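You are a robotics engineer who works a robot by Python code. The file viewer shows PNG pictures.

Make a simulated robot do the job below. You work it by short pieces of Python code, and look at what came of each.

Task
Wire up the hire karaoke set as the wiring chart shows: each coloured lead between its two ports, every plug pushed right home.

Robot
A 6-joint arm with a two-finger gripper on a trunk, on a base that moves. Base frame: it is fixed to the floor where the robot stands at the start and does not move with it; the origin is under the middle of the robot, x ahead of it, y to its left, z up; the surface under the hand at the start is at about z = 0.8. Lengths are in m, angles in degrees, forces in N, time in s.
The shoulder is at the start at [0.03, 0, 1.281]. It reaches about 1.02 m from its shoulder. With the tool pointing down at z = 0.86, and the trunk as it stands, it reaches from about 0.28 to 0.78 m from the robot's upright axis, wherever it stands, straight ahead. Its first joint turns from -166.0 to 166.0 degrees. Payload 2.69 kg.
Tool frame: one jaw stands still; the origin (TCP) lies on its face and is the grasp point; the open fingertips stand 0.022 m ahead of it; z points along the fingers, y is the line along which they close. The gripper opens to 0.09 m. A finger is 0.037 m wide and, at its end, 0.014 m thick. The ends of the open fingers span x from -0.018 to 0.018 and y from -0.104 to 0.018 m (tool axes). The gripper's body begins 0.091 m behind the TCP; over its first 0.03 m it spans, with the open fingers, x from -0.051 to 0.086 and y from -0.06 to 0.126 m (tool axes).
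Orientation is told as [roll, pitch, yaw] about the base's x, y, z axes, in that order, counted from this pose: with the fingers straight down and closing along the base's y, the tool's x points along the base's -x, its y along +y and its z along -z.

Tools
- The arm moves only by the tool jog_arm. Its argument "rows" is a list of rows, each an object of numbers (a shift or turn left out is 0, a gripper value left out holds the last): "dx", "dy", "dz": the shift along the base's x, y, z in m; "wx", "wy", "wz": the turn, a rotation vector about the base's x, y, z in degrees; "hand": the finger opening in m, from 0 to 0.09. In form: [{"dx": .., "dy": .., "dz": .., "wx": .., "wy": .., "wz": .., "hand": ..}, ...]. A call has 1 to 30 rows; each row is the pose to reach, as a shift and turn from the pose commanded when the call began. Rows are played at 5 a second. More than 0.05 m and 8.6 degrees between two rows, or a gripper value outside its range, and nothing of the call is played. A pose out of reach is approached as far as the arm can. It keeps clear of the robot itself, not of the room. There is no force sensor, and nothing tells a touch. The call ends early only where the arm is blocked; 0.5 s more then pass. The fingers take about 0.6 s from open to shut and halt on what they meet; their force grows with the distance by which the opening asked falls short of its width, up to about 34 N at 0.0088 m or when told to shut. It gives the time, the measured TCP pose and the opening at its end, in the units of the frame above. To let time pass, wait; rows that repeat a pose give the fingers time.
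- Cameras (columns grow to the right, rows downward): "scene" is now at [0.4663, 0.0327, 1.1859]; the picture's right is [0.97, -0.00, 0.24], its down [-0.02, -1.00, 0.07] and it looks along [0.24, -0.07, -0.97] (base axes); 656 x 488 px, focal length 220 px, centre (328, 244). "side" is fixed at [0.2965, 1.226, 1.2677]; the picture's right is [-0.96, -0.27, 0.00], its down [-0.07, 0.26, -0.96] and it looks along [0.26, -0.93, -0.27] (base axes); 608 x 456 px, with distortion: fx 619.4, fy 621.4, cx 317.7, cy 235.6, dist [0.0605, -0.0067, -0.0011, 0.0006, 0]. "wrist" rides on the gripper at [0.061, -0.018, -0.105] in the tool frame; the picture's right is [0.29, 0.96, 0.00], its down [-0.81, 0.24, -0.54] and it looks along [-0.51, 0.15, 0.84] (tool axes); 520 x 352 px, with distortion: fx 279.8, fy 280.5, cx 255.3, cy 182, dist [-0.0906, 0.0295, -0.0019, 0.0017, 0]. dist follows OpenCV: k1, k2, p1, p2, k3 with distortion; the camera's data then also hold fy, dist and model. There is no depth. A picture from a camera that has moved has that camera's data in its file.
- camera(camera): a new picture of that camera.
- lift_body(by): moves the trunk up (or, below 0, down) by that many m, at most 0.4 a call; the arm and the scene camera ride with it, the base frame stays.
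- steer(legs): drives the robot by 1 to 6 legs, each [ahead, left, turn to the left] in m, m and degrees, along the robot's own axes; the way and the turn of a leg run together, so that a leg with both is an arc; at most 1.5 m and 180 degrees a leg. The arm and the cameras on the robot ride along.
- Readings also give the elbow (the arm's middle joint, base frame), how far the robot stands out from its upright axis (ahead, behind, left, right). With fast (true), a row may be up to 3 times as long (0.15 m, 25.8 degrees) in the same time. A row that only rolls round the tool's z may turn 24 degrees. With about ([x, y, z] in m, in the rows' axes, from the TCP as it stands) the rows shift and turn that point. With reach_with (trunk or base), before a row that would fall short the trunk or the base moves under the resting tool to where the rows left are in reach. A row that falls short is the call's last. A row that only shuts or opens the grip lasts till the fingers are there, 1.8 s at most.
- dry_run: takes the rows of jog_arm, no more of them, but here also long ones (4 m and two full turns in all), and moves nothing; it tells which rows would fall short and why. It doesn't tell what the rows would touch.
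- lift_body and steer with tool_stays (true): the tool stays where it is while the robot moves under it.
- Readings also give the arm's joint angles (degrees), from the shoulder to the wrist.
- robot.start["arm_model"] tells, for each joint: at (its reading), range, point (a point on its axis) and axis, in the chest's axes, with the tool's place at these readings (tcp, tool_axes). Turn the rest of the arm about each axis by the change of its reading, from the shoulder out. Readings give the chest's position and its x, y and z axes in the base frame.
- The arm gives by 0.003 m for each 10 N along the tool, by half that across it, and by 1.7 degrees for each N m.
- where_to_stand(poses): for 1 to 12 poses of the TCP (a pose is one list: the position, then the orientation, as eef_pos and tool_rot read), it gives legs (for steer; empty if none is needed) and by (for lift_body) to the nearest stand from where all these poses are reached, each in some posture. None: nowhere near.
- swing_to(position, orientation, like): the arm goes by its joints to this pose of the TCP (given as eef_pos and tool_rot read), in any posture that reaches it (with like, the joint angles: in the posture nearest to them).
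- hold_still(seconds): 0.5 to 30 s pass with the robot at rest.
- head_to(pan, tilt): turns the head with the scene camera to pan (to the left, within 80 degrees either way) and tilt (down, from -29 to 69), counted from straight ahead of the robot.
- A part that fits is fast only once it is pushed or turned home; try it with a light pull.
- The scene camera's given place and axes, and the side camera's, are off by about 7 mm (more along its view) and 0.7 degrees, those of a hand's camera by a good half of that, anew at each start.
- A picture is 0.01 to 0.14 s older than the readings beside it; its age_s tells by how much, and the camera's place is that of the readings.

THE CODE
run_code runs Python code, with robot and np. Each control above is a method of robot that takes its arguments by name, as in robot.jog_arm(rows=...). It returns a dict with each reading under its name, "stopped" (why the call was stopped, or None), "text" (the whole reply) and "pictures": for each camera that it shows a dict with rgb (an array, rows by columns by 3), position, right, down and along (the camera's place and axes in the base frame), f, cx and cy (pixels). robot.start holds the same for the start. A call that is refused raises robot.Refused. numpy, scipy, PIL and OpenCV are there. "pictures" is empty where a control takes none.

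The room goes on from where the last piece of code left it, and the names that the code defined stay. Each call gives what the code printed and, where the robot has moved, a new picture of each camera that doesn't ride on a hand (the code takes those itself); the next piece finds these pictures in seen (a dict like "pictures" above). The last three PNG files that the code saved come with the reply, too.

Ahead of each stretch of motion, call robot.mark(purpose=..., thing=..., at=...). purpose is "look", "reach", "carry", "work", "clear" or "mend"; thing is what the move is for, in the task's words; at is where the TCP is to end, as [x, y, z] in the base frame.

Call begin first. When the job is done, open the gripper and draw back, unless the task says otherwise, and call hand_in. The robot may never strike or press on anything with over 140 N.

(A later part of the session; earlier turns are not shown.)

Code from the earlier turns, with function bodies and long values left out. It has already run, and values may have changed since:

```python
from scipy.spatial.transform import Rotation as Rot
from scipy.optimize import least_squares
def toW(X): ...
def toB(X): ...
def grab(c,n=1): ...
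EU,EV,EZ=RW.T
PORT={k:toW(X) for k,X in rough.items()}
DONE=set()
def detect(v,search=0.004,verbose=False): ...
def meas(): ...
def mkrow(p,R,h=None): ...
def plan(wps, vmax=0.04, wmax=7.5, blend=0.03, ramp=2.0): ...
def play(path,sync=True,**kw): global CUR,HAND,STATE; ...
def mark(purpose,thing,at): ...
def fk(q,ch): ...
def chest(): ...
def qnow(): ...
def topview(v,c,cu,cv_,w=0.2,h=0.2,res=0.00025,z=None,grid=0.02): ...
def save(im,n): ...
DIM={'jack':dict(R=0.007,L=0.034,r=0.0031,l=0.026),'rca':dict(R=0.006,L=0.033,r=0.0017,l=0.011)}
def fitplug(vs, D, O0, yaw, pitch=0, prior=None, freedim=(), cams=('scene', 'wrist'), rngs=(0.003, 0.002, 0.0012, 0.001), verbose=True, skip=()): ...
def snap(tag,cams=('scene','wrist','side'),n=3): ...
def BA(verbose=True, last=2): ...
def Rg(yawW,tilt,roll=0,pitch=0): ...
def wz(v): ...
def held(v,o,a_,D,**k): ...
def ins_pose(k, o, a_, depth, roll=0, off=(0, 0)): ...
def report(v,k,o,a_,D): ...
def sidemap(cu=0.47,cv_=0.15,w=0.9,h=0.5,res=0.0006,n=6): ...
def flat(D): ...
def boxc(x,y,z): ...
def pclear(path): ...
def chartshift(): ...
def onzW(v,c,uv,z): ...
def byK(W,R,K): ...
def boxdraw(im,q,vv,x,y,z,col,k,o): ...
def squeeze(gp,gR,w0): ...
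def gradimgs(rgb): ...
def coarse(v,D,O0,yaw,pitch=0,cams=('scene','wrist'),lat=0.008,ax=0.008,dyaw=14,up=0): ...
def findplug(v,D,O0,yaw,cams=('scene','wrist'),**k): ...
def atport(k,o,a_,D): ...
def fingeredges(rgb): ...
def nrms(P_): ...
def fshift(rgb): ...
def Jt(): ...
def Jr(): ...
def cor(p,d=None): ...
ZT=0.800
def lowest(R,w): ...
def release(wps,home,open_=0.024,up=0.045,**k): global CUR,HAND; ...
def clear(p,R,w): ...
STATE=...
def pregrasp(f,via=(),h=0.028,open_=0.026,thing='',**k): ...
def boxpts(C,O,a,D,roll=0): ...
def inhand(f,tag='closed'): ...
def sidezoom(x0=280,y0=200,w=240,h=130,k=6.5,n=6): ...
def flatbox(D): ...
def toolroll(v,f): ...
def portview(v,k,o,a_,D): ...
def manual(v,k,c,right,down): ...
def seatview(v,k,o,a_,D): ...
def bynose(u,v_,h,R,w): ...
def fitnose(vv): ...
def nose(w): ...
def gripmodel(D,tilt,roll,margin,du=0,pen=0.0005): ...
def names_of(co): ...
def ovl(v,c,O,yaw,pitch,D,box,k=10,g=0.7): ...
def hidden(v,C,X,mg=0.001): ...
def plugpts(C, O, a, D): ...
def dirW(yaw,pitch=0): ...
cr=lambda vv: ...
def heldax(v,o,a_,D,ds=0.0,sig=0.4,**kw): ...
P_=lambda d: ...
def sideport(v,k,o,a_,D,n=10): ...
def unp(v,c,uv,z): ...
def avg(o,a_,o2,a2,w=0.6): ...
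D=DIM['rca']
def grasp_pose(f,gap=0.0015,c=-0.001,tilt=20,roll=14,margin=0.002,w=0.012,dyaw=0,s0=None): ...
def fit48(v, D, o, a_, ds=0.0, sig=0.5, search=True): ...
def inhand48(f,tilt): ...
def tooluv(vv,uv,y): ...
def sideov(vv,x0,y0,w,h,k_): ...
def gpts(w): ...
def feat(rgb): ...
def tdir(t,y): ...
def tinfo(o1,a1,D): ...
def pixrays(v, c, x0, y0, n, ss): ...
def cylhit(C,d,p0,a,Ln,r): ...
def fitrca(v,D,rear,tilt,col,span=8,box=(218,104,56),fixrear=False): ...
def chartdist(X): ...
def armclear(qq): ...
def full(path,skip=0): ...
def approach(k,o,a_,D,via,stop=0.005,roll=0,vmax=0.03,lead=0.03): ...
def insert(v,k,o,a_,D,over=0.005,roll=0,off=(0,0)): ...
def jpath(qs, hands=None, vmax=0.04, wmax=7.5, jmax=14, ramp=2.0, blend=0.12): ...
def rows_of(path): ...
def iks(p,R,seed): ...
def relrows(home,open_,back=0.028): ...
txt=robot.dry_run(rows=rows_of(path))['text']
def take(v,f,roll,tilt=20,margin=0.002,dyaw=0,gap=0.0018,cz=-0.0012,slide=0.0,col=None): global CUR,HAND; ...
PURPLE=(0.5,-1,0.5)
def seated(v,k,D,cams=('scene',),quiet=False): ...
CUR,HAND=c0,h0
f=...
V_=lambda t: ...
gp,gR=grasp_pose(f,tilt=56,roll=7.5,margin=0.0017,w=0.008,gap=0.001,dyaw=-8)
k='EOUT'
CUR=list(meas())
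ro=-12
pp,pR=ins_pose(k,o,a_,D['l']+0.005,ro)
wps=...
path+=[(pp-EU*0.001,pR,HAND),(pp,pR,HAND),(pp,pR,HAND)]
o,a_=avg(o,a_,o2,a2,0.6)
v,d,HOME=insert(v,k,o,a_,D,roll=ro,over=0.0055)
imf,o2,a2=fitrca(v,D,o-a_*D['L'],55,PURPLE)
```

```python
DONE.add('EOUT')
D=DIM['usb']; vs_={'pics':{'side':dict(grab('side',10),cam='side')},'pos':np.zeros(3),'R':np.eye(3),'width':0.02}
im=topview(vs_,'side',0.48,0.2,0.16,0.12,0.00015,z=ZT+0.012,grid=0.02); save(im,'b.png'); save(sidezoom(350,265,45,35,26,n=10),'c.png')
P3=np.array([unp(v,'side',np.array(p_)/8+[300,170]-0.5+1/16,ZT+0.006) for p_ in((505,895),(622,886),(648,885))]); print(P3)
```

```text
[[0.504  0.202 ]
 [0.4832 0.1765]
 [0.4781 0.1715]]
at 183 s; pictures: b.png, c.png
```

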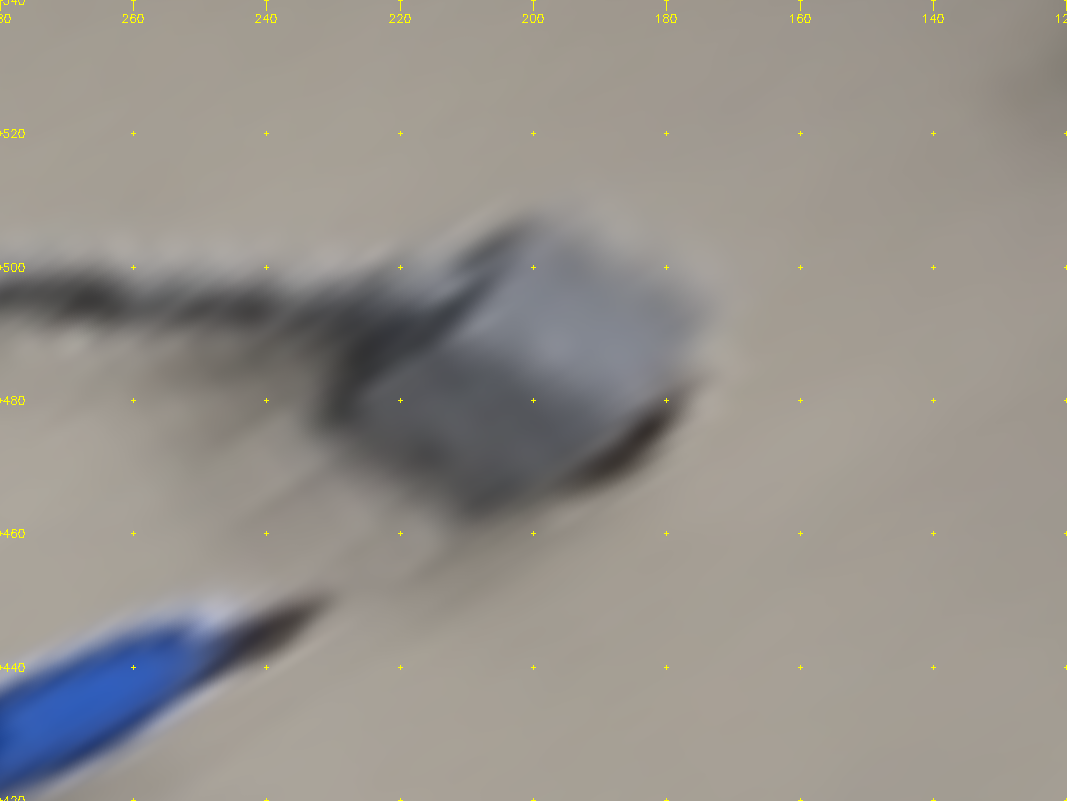

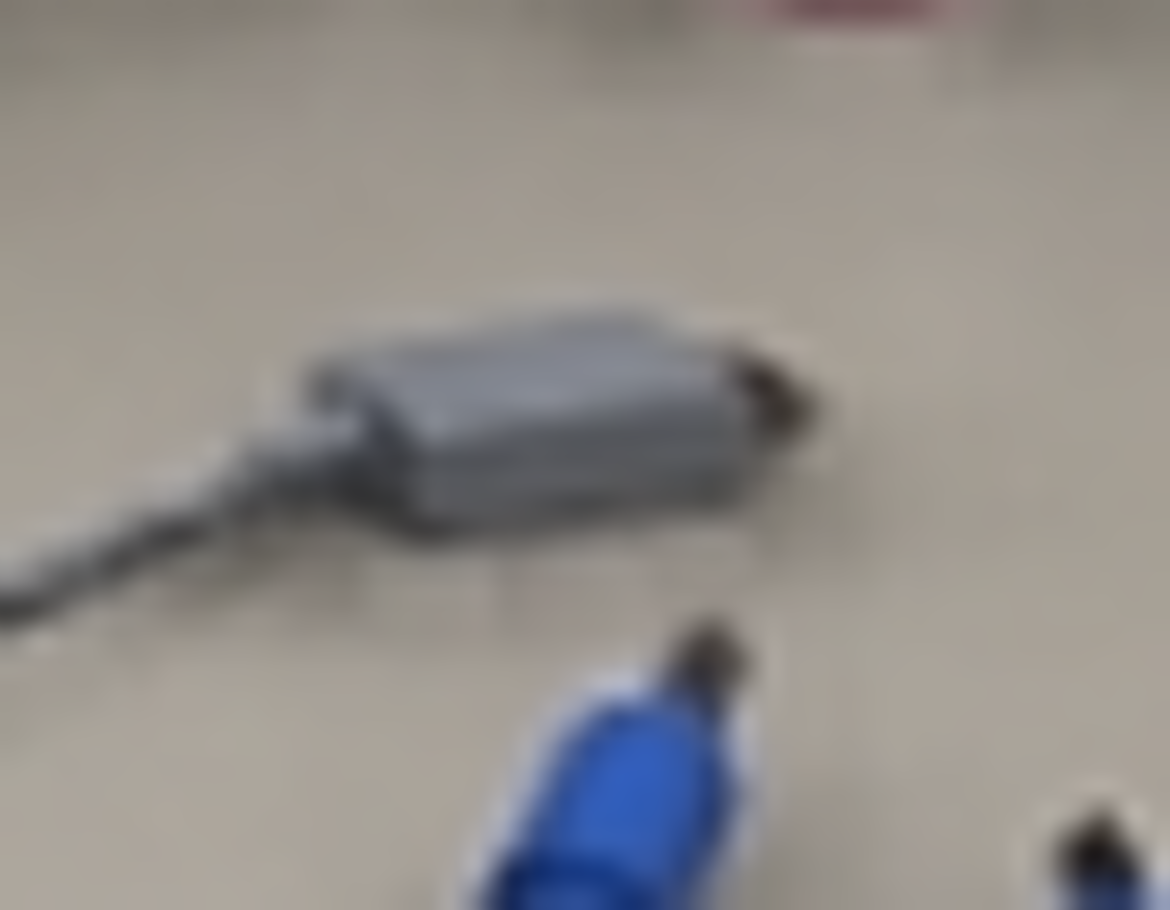

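```python
fG=dict(O=np.array([0.486,0.180,ZT+0.006]),yaw=-112,pitch=0,D=D)
gp,gR=grasp_pose(fG,tilt=20,roll=7,margin=0.004,w=0.03,gap=0.002)
pre=relrows(HOME,0.018,back=0.034); qa=iks(pre[-1][0],pre[-1][1],qnow())
qa2=iks(toB([0.60,0.06,1.012]),Rg(-8,52,-12),qa); qc=iks(gp+EZ*0.028,gR,[20,20,125,-30,45,120]); qb=iks(gp+EZ*0.065+EU*0.01,Rg(-100,20,7),qc)
print(qa.round(),qa2.round(),qb.round(),qc.round())
jp,Qr=jpath([qa,qa2,qb,qc],hands=[0.018,0.018,0.03,0.03]); path=pre+jp
print(np.c_[np.array([toW(r_[0]) for r_ in jp]).round(3),Qr.round()]); c=pclear(path[3:]); ac=np.array([armclear(x_) for x_ in Qr]).min(0); txt=robot.dry_run(rows=rows_of(path))['text']; print(txt,ac)
def near_plugs(path):
    # least distance (mm) of the hand's outline from the plugs that are in
    out={}
    for k_ in DONE:
        S_=PORT[k_]-np.outer(np.linspace(0,0.041,5),[1,0,0]); out[k_]=min(np.linalg.norm(toW(gpts(h)@R.T+p)[:,None]-S_[None],axis=2).min() for p,R,h in path)
    print('  plugs',{k_:round(x_*1e3-7) for k_,x_ in out.items() if x_<0.05})
near_plugs(jp)
```

```text
[ 46.  16. 116. -74. -17.  46.] [ 35.   9. 123.  32.  -6. -44.] [ 12.  22. 112. -28.  50. 130.] [ 13.  26. 112. -27.  50. 142.]
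[[  0.631   0.008   1.     46.     16.    116.    -71.    -17.     43.   ]
 [  0.634   0.01    1.008  45.     15.    117.    -61.    -16.     35.   ]
 [  0.634   0.013   1.016  43.     14.    118.    -47.    -14.     23.   ]
 [  0.632   0.017   1.021  42.     14.    119.    -33.    -13.     11.   ]
 [  0.627   0.022   1.023  40.     13.    120.    -19.    -11.     -1.   ]
 [  0.621   0.029   1.022  39.     12.    121.     -6.    -10.    -13.   ]
 [  0.613   0.038   1.019  37.     11.    122.      8.     -8.    -24.   ]
 [  0.605   0.05    1.015  36.     10.    123.     22.     -7.    -36.   ]
 [  0.602   0.076   1.004  34.     10.    123.     28.     -4.    -36.   ]
 [  0.603   0.098   0.992  33.     10.    122.     25.     -0.    -26.   ]
 [  0.602   0.118   0.979  31.     11.    122.     21.      3.    -15.   ]
 [  0.599   0.137   0.967  30.     12.    121.     18.      7.     -4.   ]
 [  0.594   0.154   0.955  28.     13.    120.     14.     10.      7.   ]
 [  0.588   0.169   0.944  27.     14.    119.     10.     14.     18.   ]
 [  0.58    0.181   0.933  25.     14.    119.      6.     18.     30.   ]
 [  0.572   0.191   0.923  24.     15.    118.      2.     21.     41.   ]
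 [  0.563   0.199   0.914  23.     16.    117.     -2.     25.     52.   ]
 [  0.554   0.205   0.906  21.     17.    117.     -5.     28.     63.   ]
 [  0.545   0.208   0.9    20.     18.    116.     -9.     32.     74.   ]
 [  0.538   0.21    0.895  18.     19.    115.    -13.     35.     85.   ]
 [  0.531   0.21    0.892  17.     19.    114.    -16.     39.     95.   ]
 [  0.525   0.209   0.89   16.     20.    114.    -20.     42.    106.   ]
 [  0.52    0.206   0.89   14.     21.    113.    -23.     45.    116.   ]
 [  0.516   0.204   0.888  13.     22.    113.    -26.     48.    125.   ]
 [  0.511   0.203   0.875  13.     24.    112.    -28.     50.    134.   ]
 [  0.507   0.202   0.861  13.     26.    112.    -28.     50.    140.   ]
 [  0.505   0.202   0.855  13.     26.    112.    -27.     50.    142.   ]]
  clear of panel, chart (mm) [10 34] at rows [0 0] of 29
Traceback (most recent call last):
  File "code116", line 7, in <module>
    print(np.c_[np.array([toW(r_[0]) for r_ in jp]).round(3),Qr.round()]); c=pclear(path[3:]); ac=np.array([armclear(x_) for x_ in Qr]).min(0); txt=robot.dry_run(rows=rows_of(path))['text']; print(txt,ac)
                                                                                                                                                    ~~~~~~~~~~~~~^^^^^^^^^^^^^^^^^^^^
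Refused: the rows must be a list of 1 to 30 entries
at 183 s; pictures: none, as the robot has not moved
```

```python
def ikpos(W,wrist,seed):
    ch=chest(); s=least_squares(lambda x:fk(np.r_[x,wrist],ch)[0]-toB(W),np.array(seed[:3],float)); return np.r_[s.x,wrist]
def describe(jp,Qr):
    for (p,R,h),qq in zip(jp,Qr): print(toW(p).round(3),'z',toW(R[:,2]).round(2),qq.round())
qa2=ikpos([0.60,0.065,1.012],[-68,-6,50],qa)
jp,Qr=jpath([qa,qa2,qb,qc],hands=[0.018,0.018,0.03,0.03]); path=pre+jp
describe(jp,Qr); c=pclear(path[3:]); ac=np.array([armclear(x_) for x_ in Qr]).min(0); txt=robot.dry_run(rows=rows_of(path[:30]))['text']; print(txt,ac)
def near_plugs(path):
    out={}
    for k_ in DONE:
        S_=PORT[k_]-np.outer(np.linspace(0,0.041,5),[1,0,0]); out[k_]=min(np.linalg.norm(toW(gpts(h)@R.T+p)[:,None]-S_[None],axis=2).min() for p,R,h in path)
    print('  plugs',{k_:round(x_*1e3-7) for k_,x_ in out.items() if x_<0.05})
near_plugs(jp)
```

```text
[0.627 0.015 1.   ] z [ 0.8  -0.07 -0.59] [ 45.  15. 117. -73. -15.  47.]
[0.615 0.04  1.007] z [ 0.79 -0.1  -0.61] [ 42.  12. 120. -71. -11.  48.]
[0.605 0.061 1.006] z [ 0.76 -0.14 -0.64] [ 38.  10. 121. -67.  -5.  53.]
[0.604 0.069 1.   ] z [ 0.73 -0.17 -0.66] [ 35.  10. 121. -64.  -0.  58.]
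[0.604 0.073 0.992] z [ 0.7  -0.2  -0.68] [ 34.  11. 121. -61.   3.  63.]
[0.603 0.078 0.983] z [ 0.67 -0.23 -0.71] [ 32.  12. 120. -59.   7.  68.]
[0.601 0.084 0.974] z [ 0.63 -0.25 -0.73] [ 30.  13. 119. -56.  11.  74.]
[0.599 0.091 0.965] z [ 0.59 -0.27 -0.76] [ 29.  14. 119. -54.  14.  79.]
[0.595 0.099 0.956] z [ 0.55 -0.29 -0.79] [ 27.  14. 118. -51.  18.  84.]
[0.589 0.108 0.947] z [ 0.5  -0.31 -0.81] [ 25.  15. 117. -48.  22.  89.]
[0.583 0.117 0.939] z [ 0.45 -0.32 -0.83] [ 24.  16. 117. -46.  25.  95.]
[0.576 0.128 0.93 ] z [ 0.4  -0.33 -0.86] [ 22.  17. 116. -43.  29. 100.]
[0.567 0.14  0.922] z [ 0.34 -0.34 -0.88] [ 20.  18. 115. -40.  33. 105.]
[0.557 0.153 0.914] z [ 0.28 -0.35 -0.9 ] [ 18.  19. 115. -38.  37. 111.]
[0.546 0.167 0.906] z [ 0.21 -0.35 -0.91] [ 17.  20. 114. -35.  41. 116.]
[0.533 0.181 0.899] z [ 0.15 -0.36 -0.92] [ 15.  21. 113. -32.  44. 122.]
[0.522 0.193 0.889] z [ 0.08 -0.36 -0.93] [ 14.  22. 113. -30.  47. 128.]
[0.512 0.2   0.875] z [ 0.03 -0.36 -0.93] [ 13.  24. 112. -28.  49. 135.]
[0.506 0.202 0.86 ] z [-0.01 -0.36 -0.93] [ 13.  26. 112. -28.  50. 140.]
[0.505 0.202 0.855] z [-0.02 -0.36 -0.93] [ 13.  26. 112. -27.  50. 142.]
  clear of panel, chart (mm) [ 7 34] at rows [12  0] of 22
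every row is in reach [ 44 113]
  plugs {'EOUT': 17, 'EIN': 12}
at 183 s; pictures: scene, side
```

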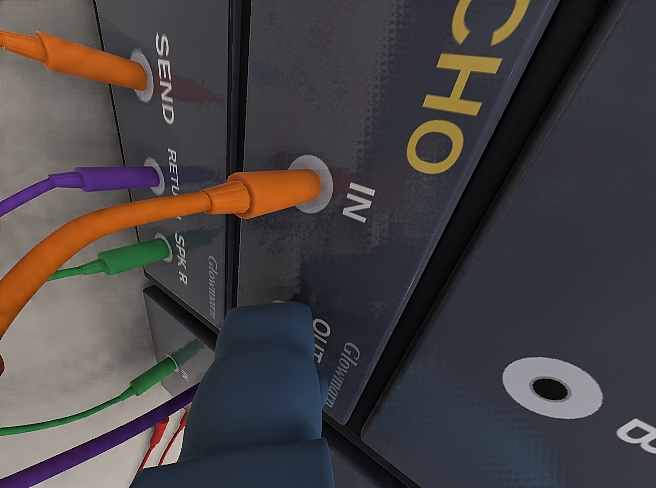

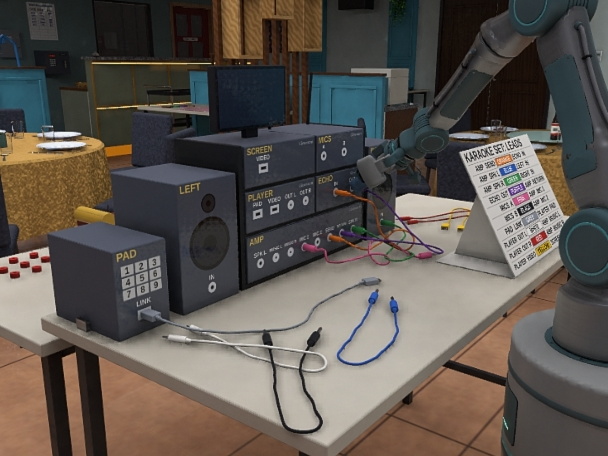

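```python
qa2=ikpos([0.575,0.11,1.005],[-64,-2,54],qa)
jp,Qr=jpath([qa,qa2,qb,qc],hands=[0.018,0.018,0.03,0.03]); path=pre+jp
c=pclear(jp[1:]); ac=np.array([armclear(x_) for x_ in Qr]).min(0); txt=robot.dry_run(rows=rows_of(path[:30]))['text']; print(txt,ac,len(path)); near_plugs(jp)
if 'every row' in txt and c.min()>10 and ac.min()>10:
    mark("clear","purple plug in ECHO OUT",pre[-1][0]); play(pre[:3],sync=False); mark("reach","grey lead's second plug",gp); play(pre[3:]+jp+[jp[-1]])
    v=snap('g2pre'); detect(v,0.003); BA(False)
    f=findplug(v,D,fG['O'],-112,lat=0.006,ax=0.006,dyaw=12); save(np.hstack([f['im'],wz(v)]),'a.png')
    save(np.hstack([topview(v,'scene',0.49,0.2,0.12,0.12,0.00015),topview(v,'wrist',0.49,0.2,0.12,0.12,0.00015)]),'b.png')
```

```text
clear of panel, chart (mm) [20 55] at rows [10  0] of 19
every row is in reach [ 43 113] 25
  plugs {'EOUT': 17, 'EIN': 18}
t 183.7 W [0.6464 0.0057 0.9712] err mm [ 0.2  0.4 -0.7] deg [0.1 0.3 0.1] width 0.0179 j [46.0, 19.6, 0.0, 115.3, -67.3, -17.8, 39.2]
t 185.5 W [0.5808 0.1051 1.0012] err mm [ 76.  -97.2 146.2] deg [-34.2  -5.5 101.8] width 0.0179 j [32.8, 5.8, 0.0, 126.2, -70.3, -0.5, 64.3]
plug [ 481.21  188.6   806.   -124.      0.      0.  ] sd [ 8.   8.   0.3 10.   0.7  3. ] n [0, 0] inl 0 / 0
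at 186 s; pictures: scene, side, a.png, b.png
```

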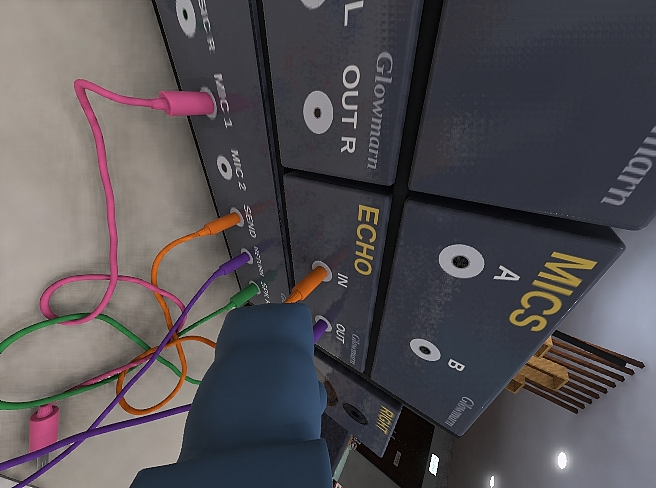

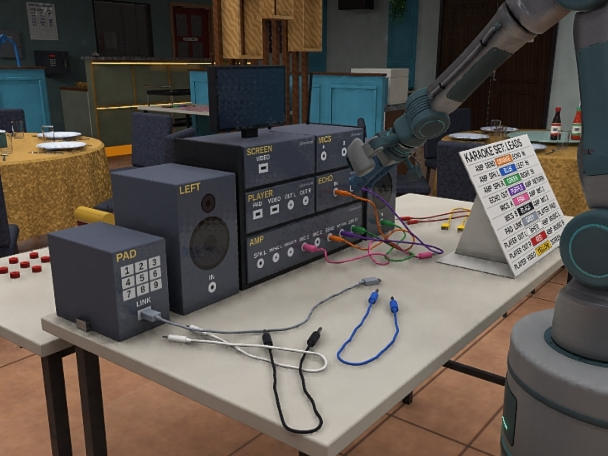

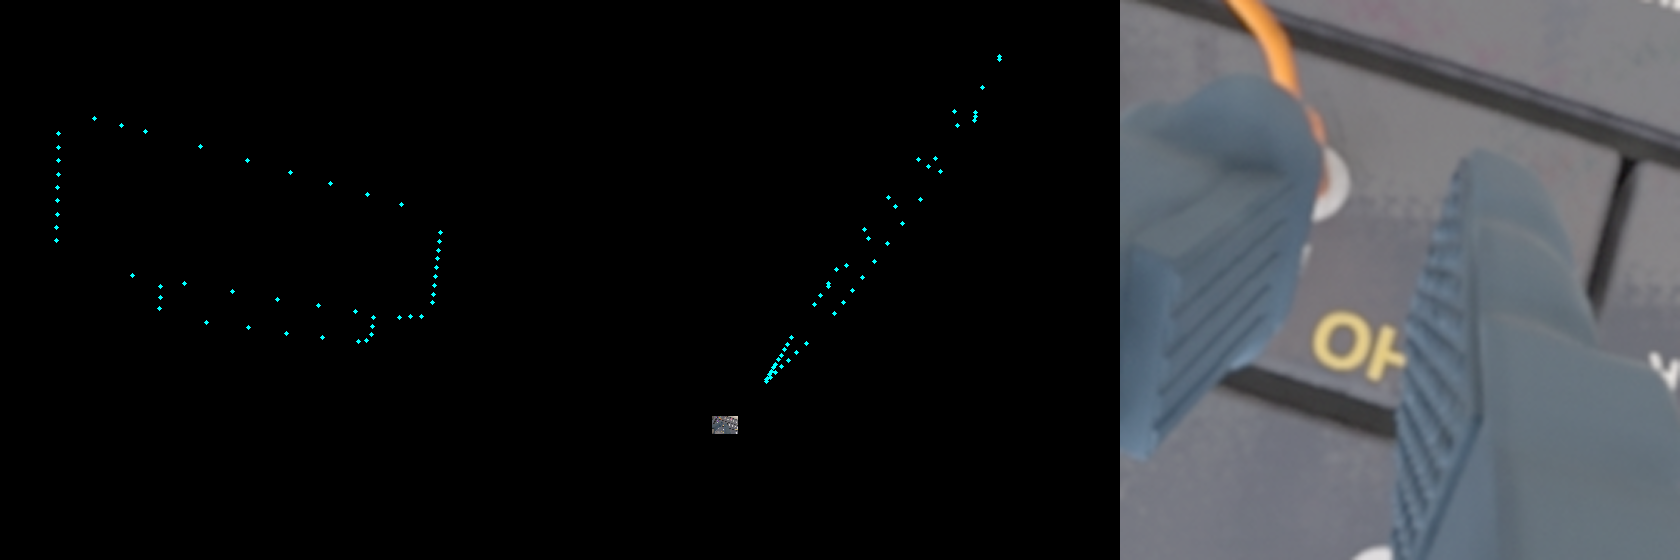

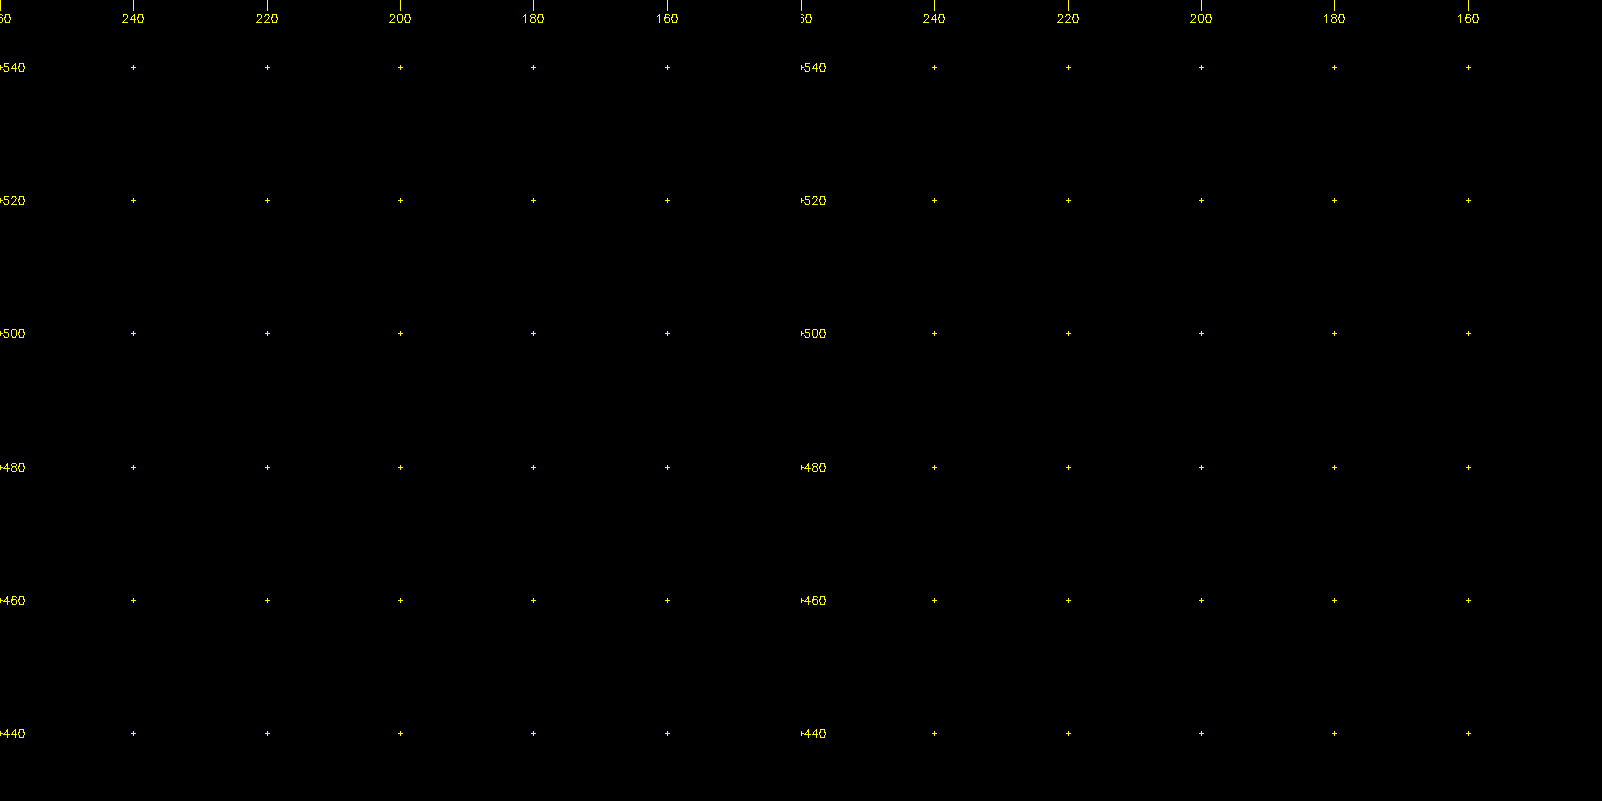

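```python
print(STATE['text'][:700]); HAND=0.018; CUR=list(meas())
g=seated(v,'EOUT',DIM['rca']); g=seated(v,'EIN',DIM['rca']); g=seated(v,'RET',DIM['rca'])
qa=iks(*CUR,qnow()); print(qa.round(1),qnow())
jp,Qr=jpath([qnow(),qb,qc],hands=[0.018,0.03,0.03]); pf,Rf,_,_=fk(qnow(),chest()); dp=CUR[0]-pf; dR=Rot.from_matrix(CUR[1]@Rf.T).as_rotvec()
jp=[(p+dp*max(0,1-(i+1)/8),Rot.from_rotvec(dR*max(0,1-(i+1)/8)).as_matrix()@R,h) for i,(p,R,h) in enumerate(jp)]
describe(jp[:5],Qr); pclear(jp); print(robot.dry_run(rows=rows_of(jp))['text'])
```

```text
clock: 185.5
eef_pos: [0.5787, -0.1161, 1.0012]
tool_rot: [-6.3, -47.8, -23.7]
width: 0.0179
joint angles: [32.8, 5.8, 0.0, 126.2, -70.3, -0.5, 64.3]
elbow: [0.17, 0.1442, 1.3839]
out of reach, approached as far as the arm can: row 7 (row 7: the arm can't take that pose from this posture; short by 0.008 m and 6.0 degrees)
joints allow a turn about the tool's z of: [170.0, -330.0]
trunk travel left (down, up): [-0.052, 0.488]
robot x, y, heading: [0.0756, 0.183, 0.0]
stands out: [0.536, 0.27, 0.27, 0.345]
chest position: [0.0754, 0.1859, 0.983]
chest axes: [[1.0, 0.0013, -0.0019], [-0.0013, 1.0, 0.001], [0.0019, -0.001, 1.0]]
head pan, tilt: [-8.0, 23.9]
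EOUT gap mm -0.0 +- 0.7 off [-0.  0.] yaw 1.2 pitch -0.5 R 5.87
EIN gap mm 0.6 +- 0.4 off [-0.  0.] yaw -1.9 pitch -2.5 R 5.83
RET gap mm 0.3 +- 0.6 off [-0.  0.] yaw -0.9 pitch -1.7 R 5.85
[ 32.6   6.3 126.  -31.1  -0.4  25.1] [ 32.8   5.8 126.2 -70.3  -0.5  64.3]
[0.581 0.105 1.   ] z [ 0.73 -0.15 -0.67] [ 32.   6. 126. -70.   0.  65.]
[0.583 0.105 0.995] z [ 0.71 -0.17 -0.69] [ 31.   7. 125. -67.   3.  69.]
[0.585 0.106 0.988] z [ 0.68 -0.21 -0.71] [ 30.   8. 124. -64.   7.  74.]
[0.585 0.108 0.98 ] z [ 0.64 -0.24 -0.73] [ 28.   9. 123. -61.  10.  78.]
[0.584 0.111 0.972] z [ 0.61 -0.26 -0.75] [ 27.  10. 122. -58.  14.  83.]
  clear of panel, chart (mm) [16 86] at rows [8 0] of 17
every row is in reach
at 186 s; pictures: scene, side
```

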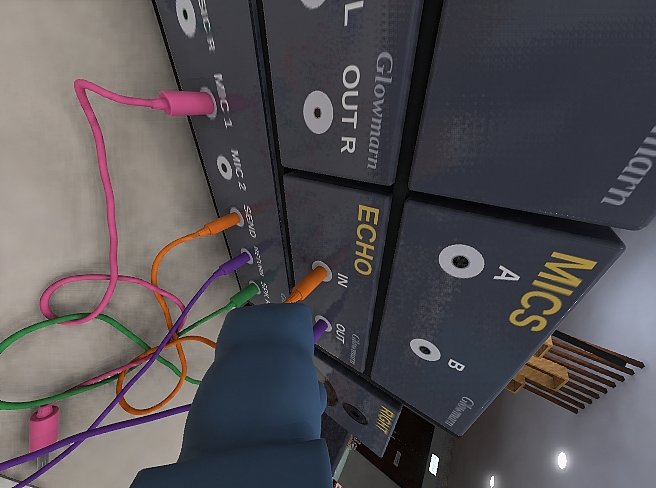

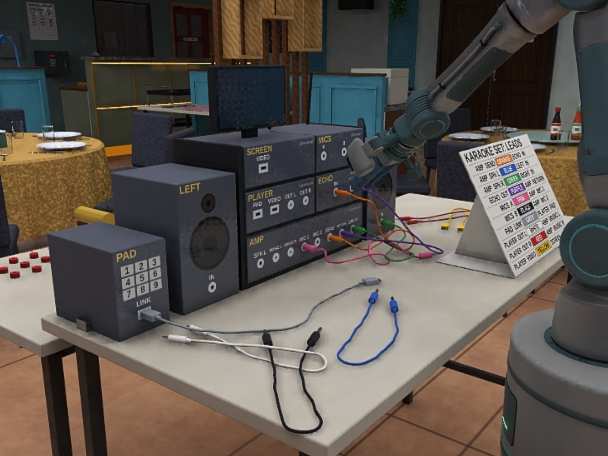

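```python
def play(path,sync=True,**kw):
    global STATE,CUR,HAND
    nch=int(np.ceil(len(path)/30))
    for ch in np.array_split(np.arange(len(path)),nch):
        rows=[]; hl=HAND
        for i in ch:
            p,R,h=path[i]
            if abs(h-hl)>=0.004 or (i==ch[-1] and abs(h-hl)>1e-6) or abs(h-path[-1][2])<1e-6 and abs(h-hl)>1e-6:
                if abs(h-path[-1][2])<0.004: h=path[-1][2]
                rows.append(mkrow(p,R,h)); hl=h
            else: rows.append(mkrow(p,R))
        STATE=robot.jog_arm(rows=rows,**kw); CUR=[path[ch[-1]][0].copy(),path[ch[-1]][1].copy()]; h_old=HAND; HAND=hl
        if STATE['stopped'] or 'out of reach' in STATE['text']:
            CUR=list(meas()); HAND=h_old if h_old==0 else STATE['width']; raise RuntimeError('ENDED EARLY '+STATE['text'][:600])
    p,R=meas(); print('t %.1f W'%STATE['clock'],toW(p),'err mm',(toW(p-CUR[0])*1e3).round(1),'deg',toW(Rot.from_matrix(R@CUR[1].T).as_rotvec(degrees=True)).round(1),'width',STATE['width'],'j',STATE['joint angles'])
    if sync: CUR=[p,R]
    return True
jp2=[(p+EV*0.012*np.sin(np.pi*min(1,i/10)),R,h) for i,(p,R,h) in enumerate(jp[1:])]
print(robot.dry_run(rows=rows_of(jp2))['text'])
play(jp2+[jp2[-1]]); v=snap('g2pre'); detect(v,0.003); BA(False)
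f=findplug(v,D,fG['O'],-112,lat=0.006,ax=0.006,dyaw=12); save(np.hstack([f['im'],wz(v)]),'a.png')
save(np.hstack([topview(v,'scene',0.49,0.2,0.12,0.12,0.00015),topview(v,'wrist',0.49,0.2,0.12,0.12,0.00015)]),'b.png')
```

```text
every row is in reach
t 189.4 W [0.5084 0.2028 0.8549] err mm [ 1.6 -0.6  0.4] deg [-0.1  0.1 -0. ] width 0.0299 j [12.5, 25.6, 0.0, 112.7, -27.7, 50.0, 141.8]
plug [ 486.28  176.77  805.81 -119.82   -1.02    0.62] sd [0.09 0.08 0.12 0.27 0.42 1.05] n [23, 39] inl 52 / 62
at 189 s; pictures: scene, side, a.png, b.png
```

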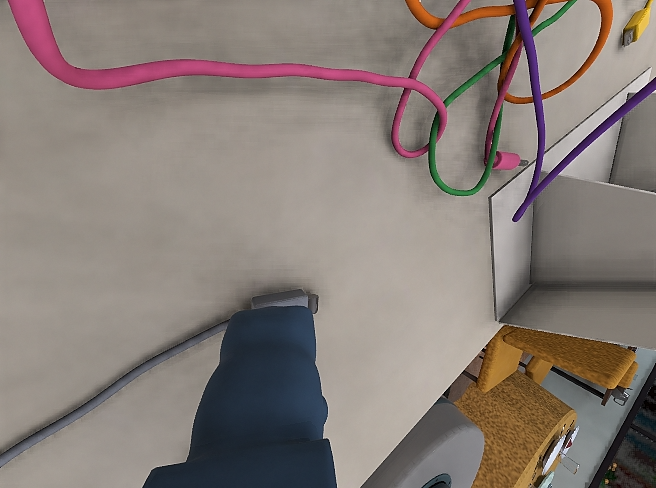

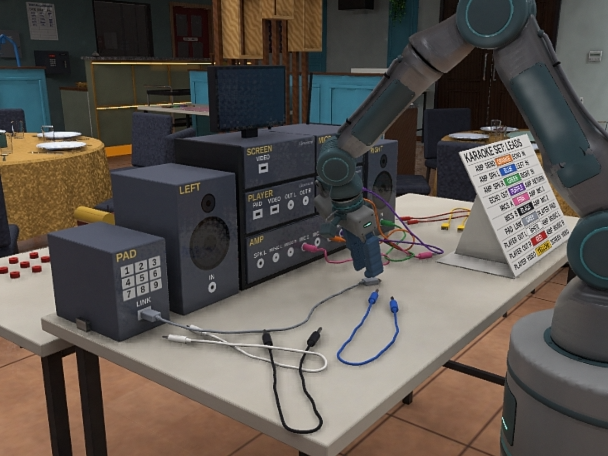

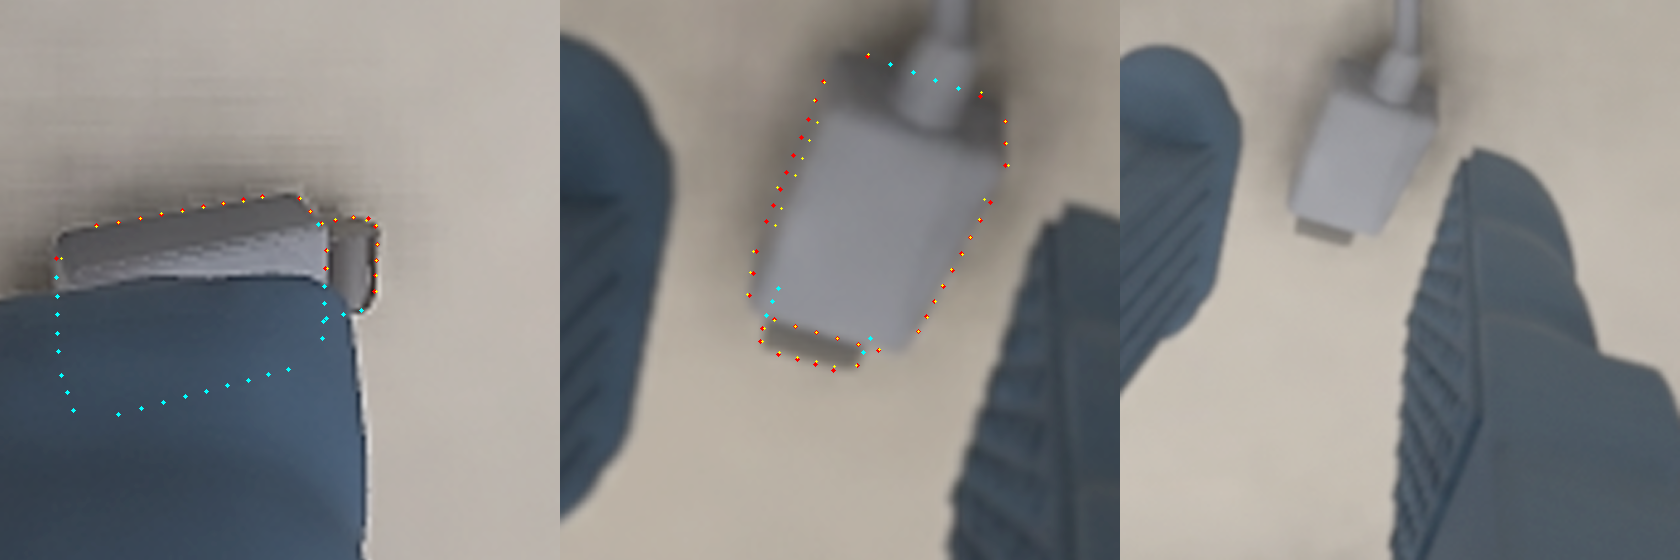

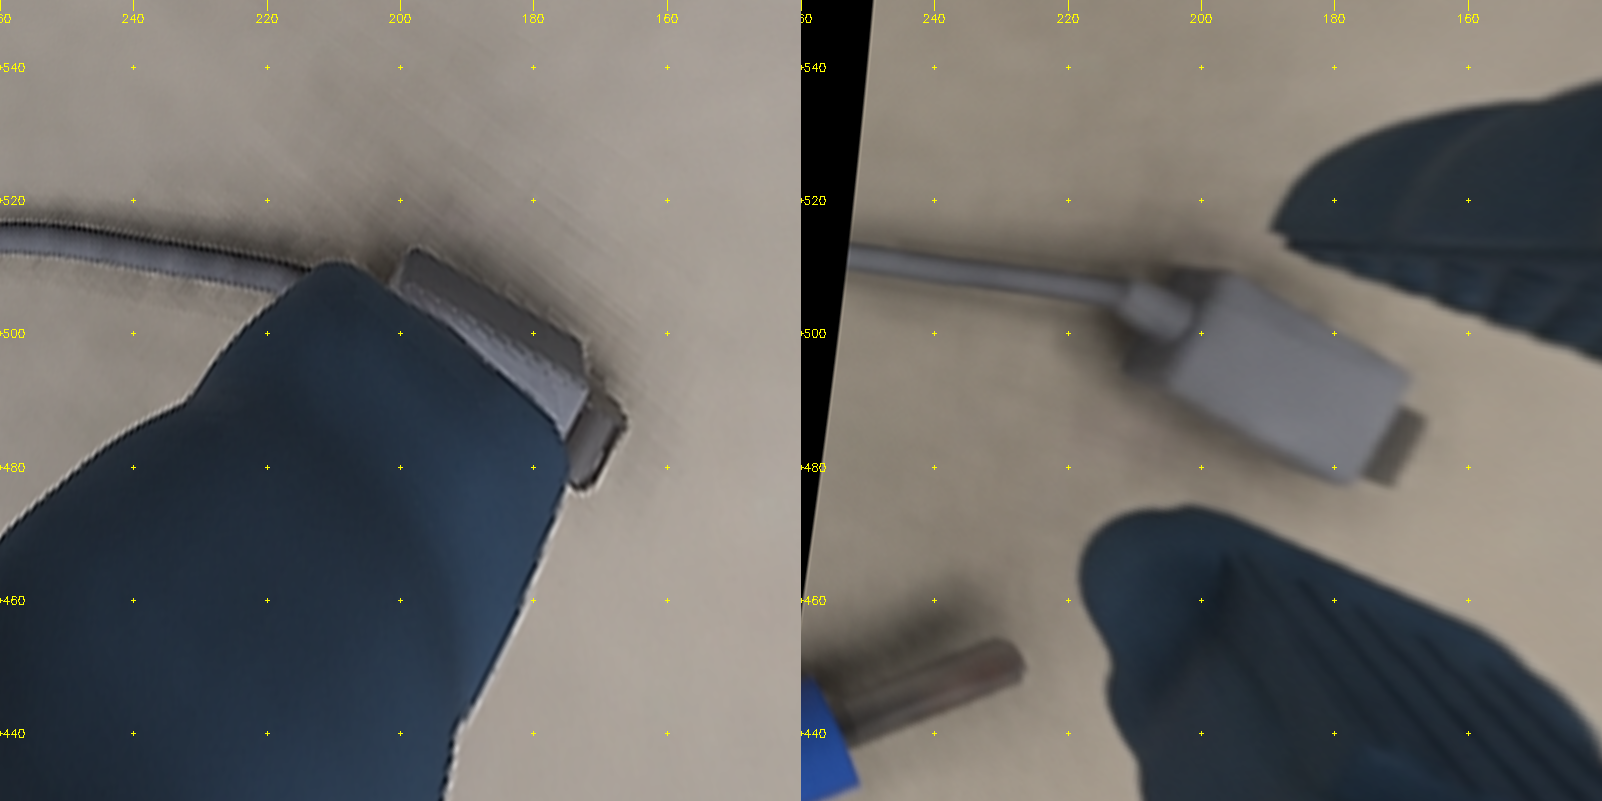

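```python
f=fitplug(v,D,f['O'],f['yaw'],prior=flatbox(D),rngs=(0.001,0.001))
v,f2,o,a_=take(v,f,roll=7,tilt=20,margin=0.0035)
ro=toolroll(v,f2); print('roll',ro,f2['roll'])
```

```text
plug [ 486.29  176.79  805.88 -119.8    -0.51    0.12] sd [0.08 0.08 0.11 0.26 0.32 0.58] n [23, 39] inl 50 / 62
  clear of panel, chart (mm) [ 36 186] at rows [1 1] of 3
t 190.4 W [0.5078 0.1972 0.8279] err mm [ 0.4  1.1 -0.6] deg [ 0.1 -0.   0. ] width 0.0243 j [13.9, 29.1, 0.0, 111.8, -26.5, 49.2, 148.1]
t 192.5 W [0.5059 0.1972 0.8248] err mm [-0.5  0.6 -0.1] deg [ 0.1 -0.   0.1] width 0.0179 j [13.8, 29.2, 0.0, 112.2, -27.0, 48.8, 148.6]
plug [ 486.65  178.14  805.72 -120.18   -0.69   -1.95] sd [0.11 0.11 0.14 0.32 0.86 1.1 ] n [10, 26] inl 22 / 36
 in tool [-17.5  -9.9  26.3] tilt 20.6 yaw -0.6 tip [-25.9 -10.   29.5] rear [11.5 -9.6 15.4]
roll 8.980041290724268 -1.9543030004522517
at 193 s; pictures: scene, side, a.png
```

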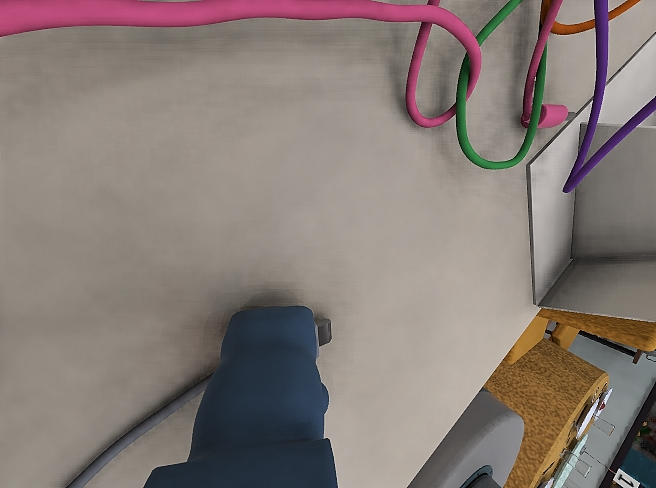

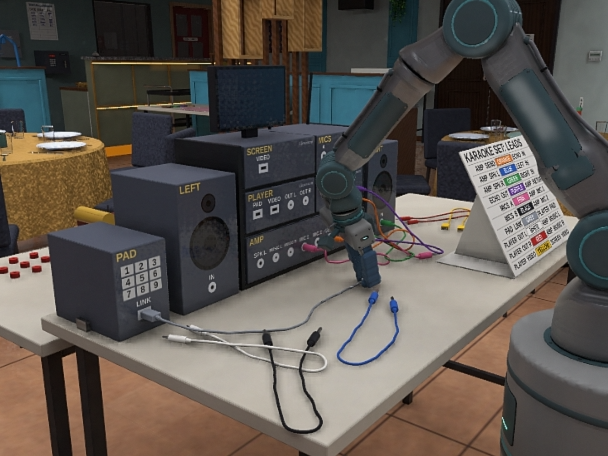

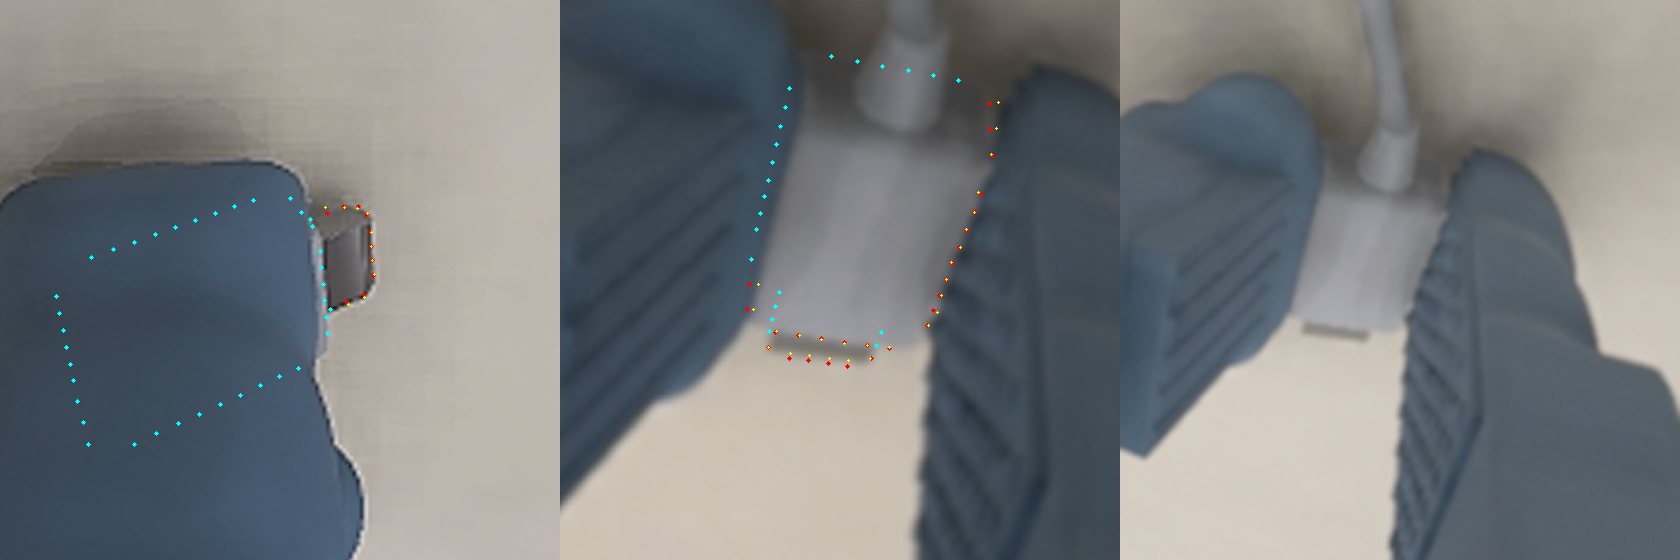

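```python
k='PPAD'; CUR=list(meas()); ro=7.7
via=[(CUR[0]+EZ*0.03+EV*0.008,CUR[1]),(toB([0.505,0.27,0.915]),Rg(-70,20,7)),(toB([0.555,0.335,0.962]),Rg(-18,20,7))]
path,ok=approach(k,o,a_,D,via,roll=ro)
if ok:
    mark("carry","grey lead's second plug to PLAYER PAD",ins_pose(k,o,a_,0,ro)[0]); play(path)
    v=atport(k,o,a_,D); f2,o2,a2=held(v,o,a_,D,rngs=(0.0015,0.001,0.001)); report(v,k,o2,a2,D); print(toolroll(v,f2))
    save(np.hstack([f2['im'],wz(v)]),'a.png'); save(portview(v,k,o,a_,D),'b.png'); im,vs_=sidemap(); save(im,'c.png')
```

```text
OK rows 24 err 0.0000 min [  5.  13.  97. -30.  35.   9.] max [ 14.  29. 118.   5.  52. 149.] step [ 2.  3.  4.  6.  2. 13.]
  clear of panel, chart (mm) [ 16 183] at rows [22  1] of 24
  arm clear of chart, cabinets [247 101] at [0 1]
t 197.4 W [0.6365 0.347  0.9754] err mm [ 0.1 -2.2  0.1] deg [ 0.2  0.1 -0.4] width 0.0179 j [10.5, 21.7, 0.0, 97.5, 5.8, 39.0, 8.1]
  rings [('scene', 'SPKL'), ('scene', 'PVID'), ('scene', 'OUTL'), ('scene', 'LIN'), ('wrist', 'SPKL'), ('wrist', 'MUSL'), ('wrist', 'MUSR'), ('wrist', 'LIN')]
  tip-port mm u -4.4 v -2.2 z -1.2 | shoulder gap 13.4 | yaw -0.4 pitch -0.0
plug [662.52 339.81 954.67  -0.14  -0.38  -0.42] sd [0.13 0.11 0.14 0.36 0.41 0.95] n [9, 26] inl 30 / 35
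 in tool [-17.3 -10.1  26.7] tilt 20.9 yaw -0.8 tip [-25.7 -10.2  29.9] rear [11.7 -9.7 15.6]
  tip-port mm u -4.5 v -2.4 z -1.7 | shoulder gap 13.5 | yaw -0.6 pitch -0.4
8.35137442739537
at 197 s; pictures: scene, side, a.png, b.png, c.png
```

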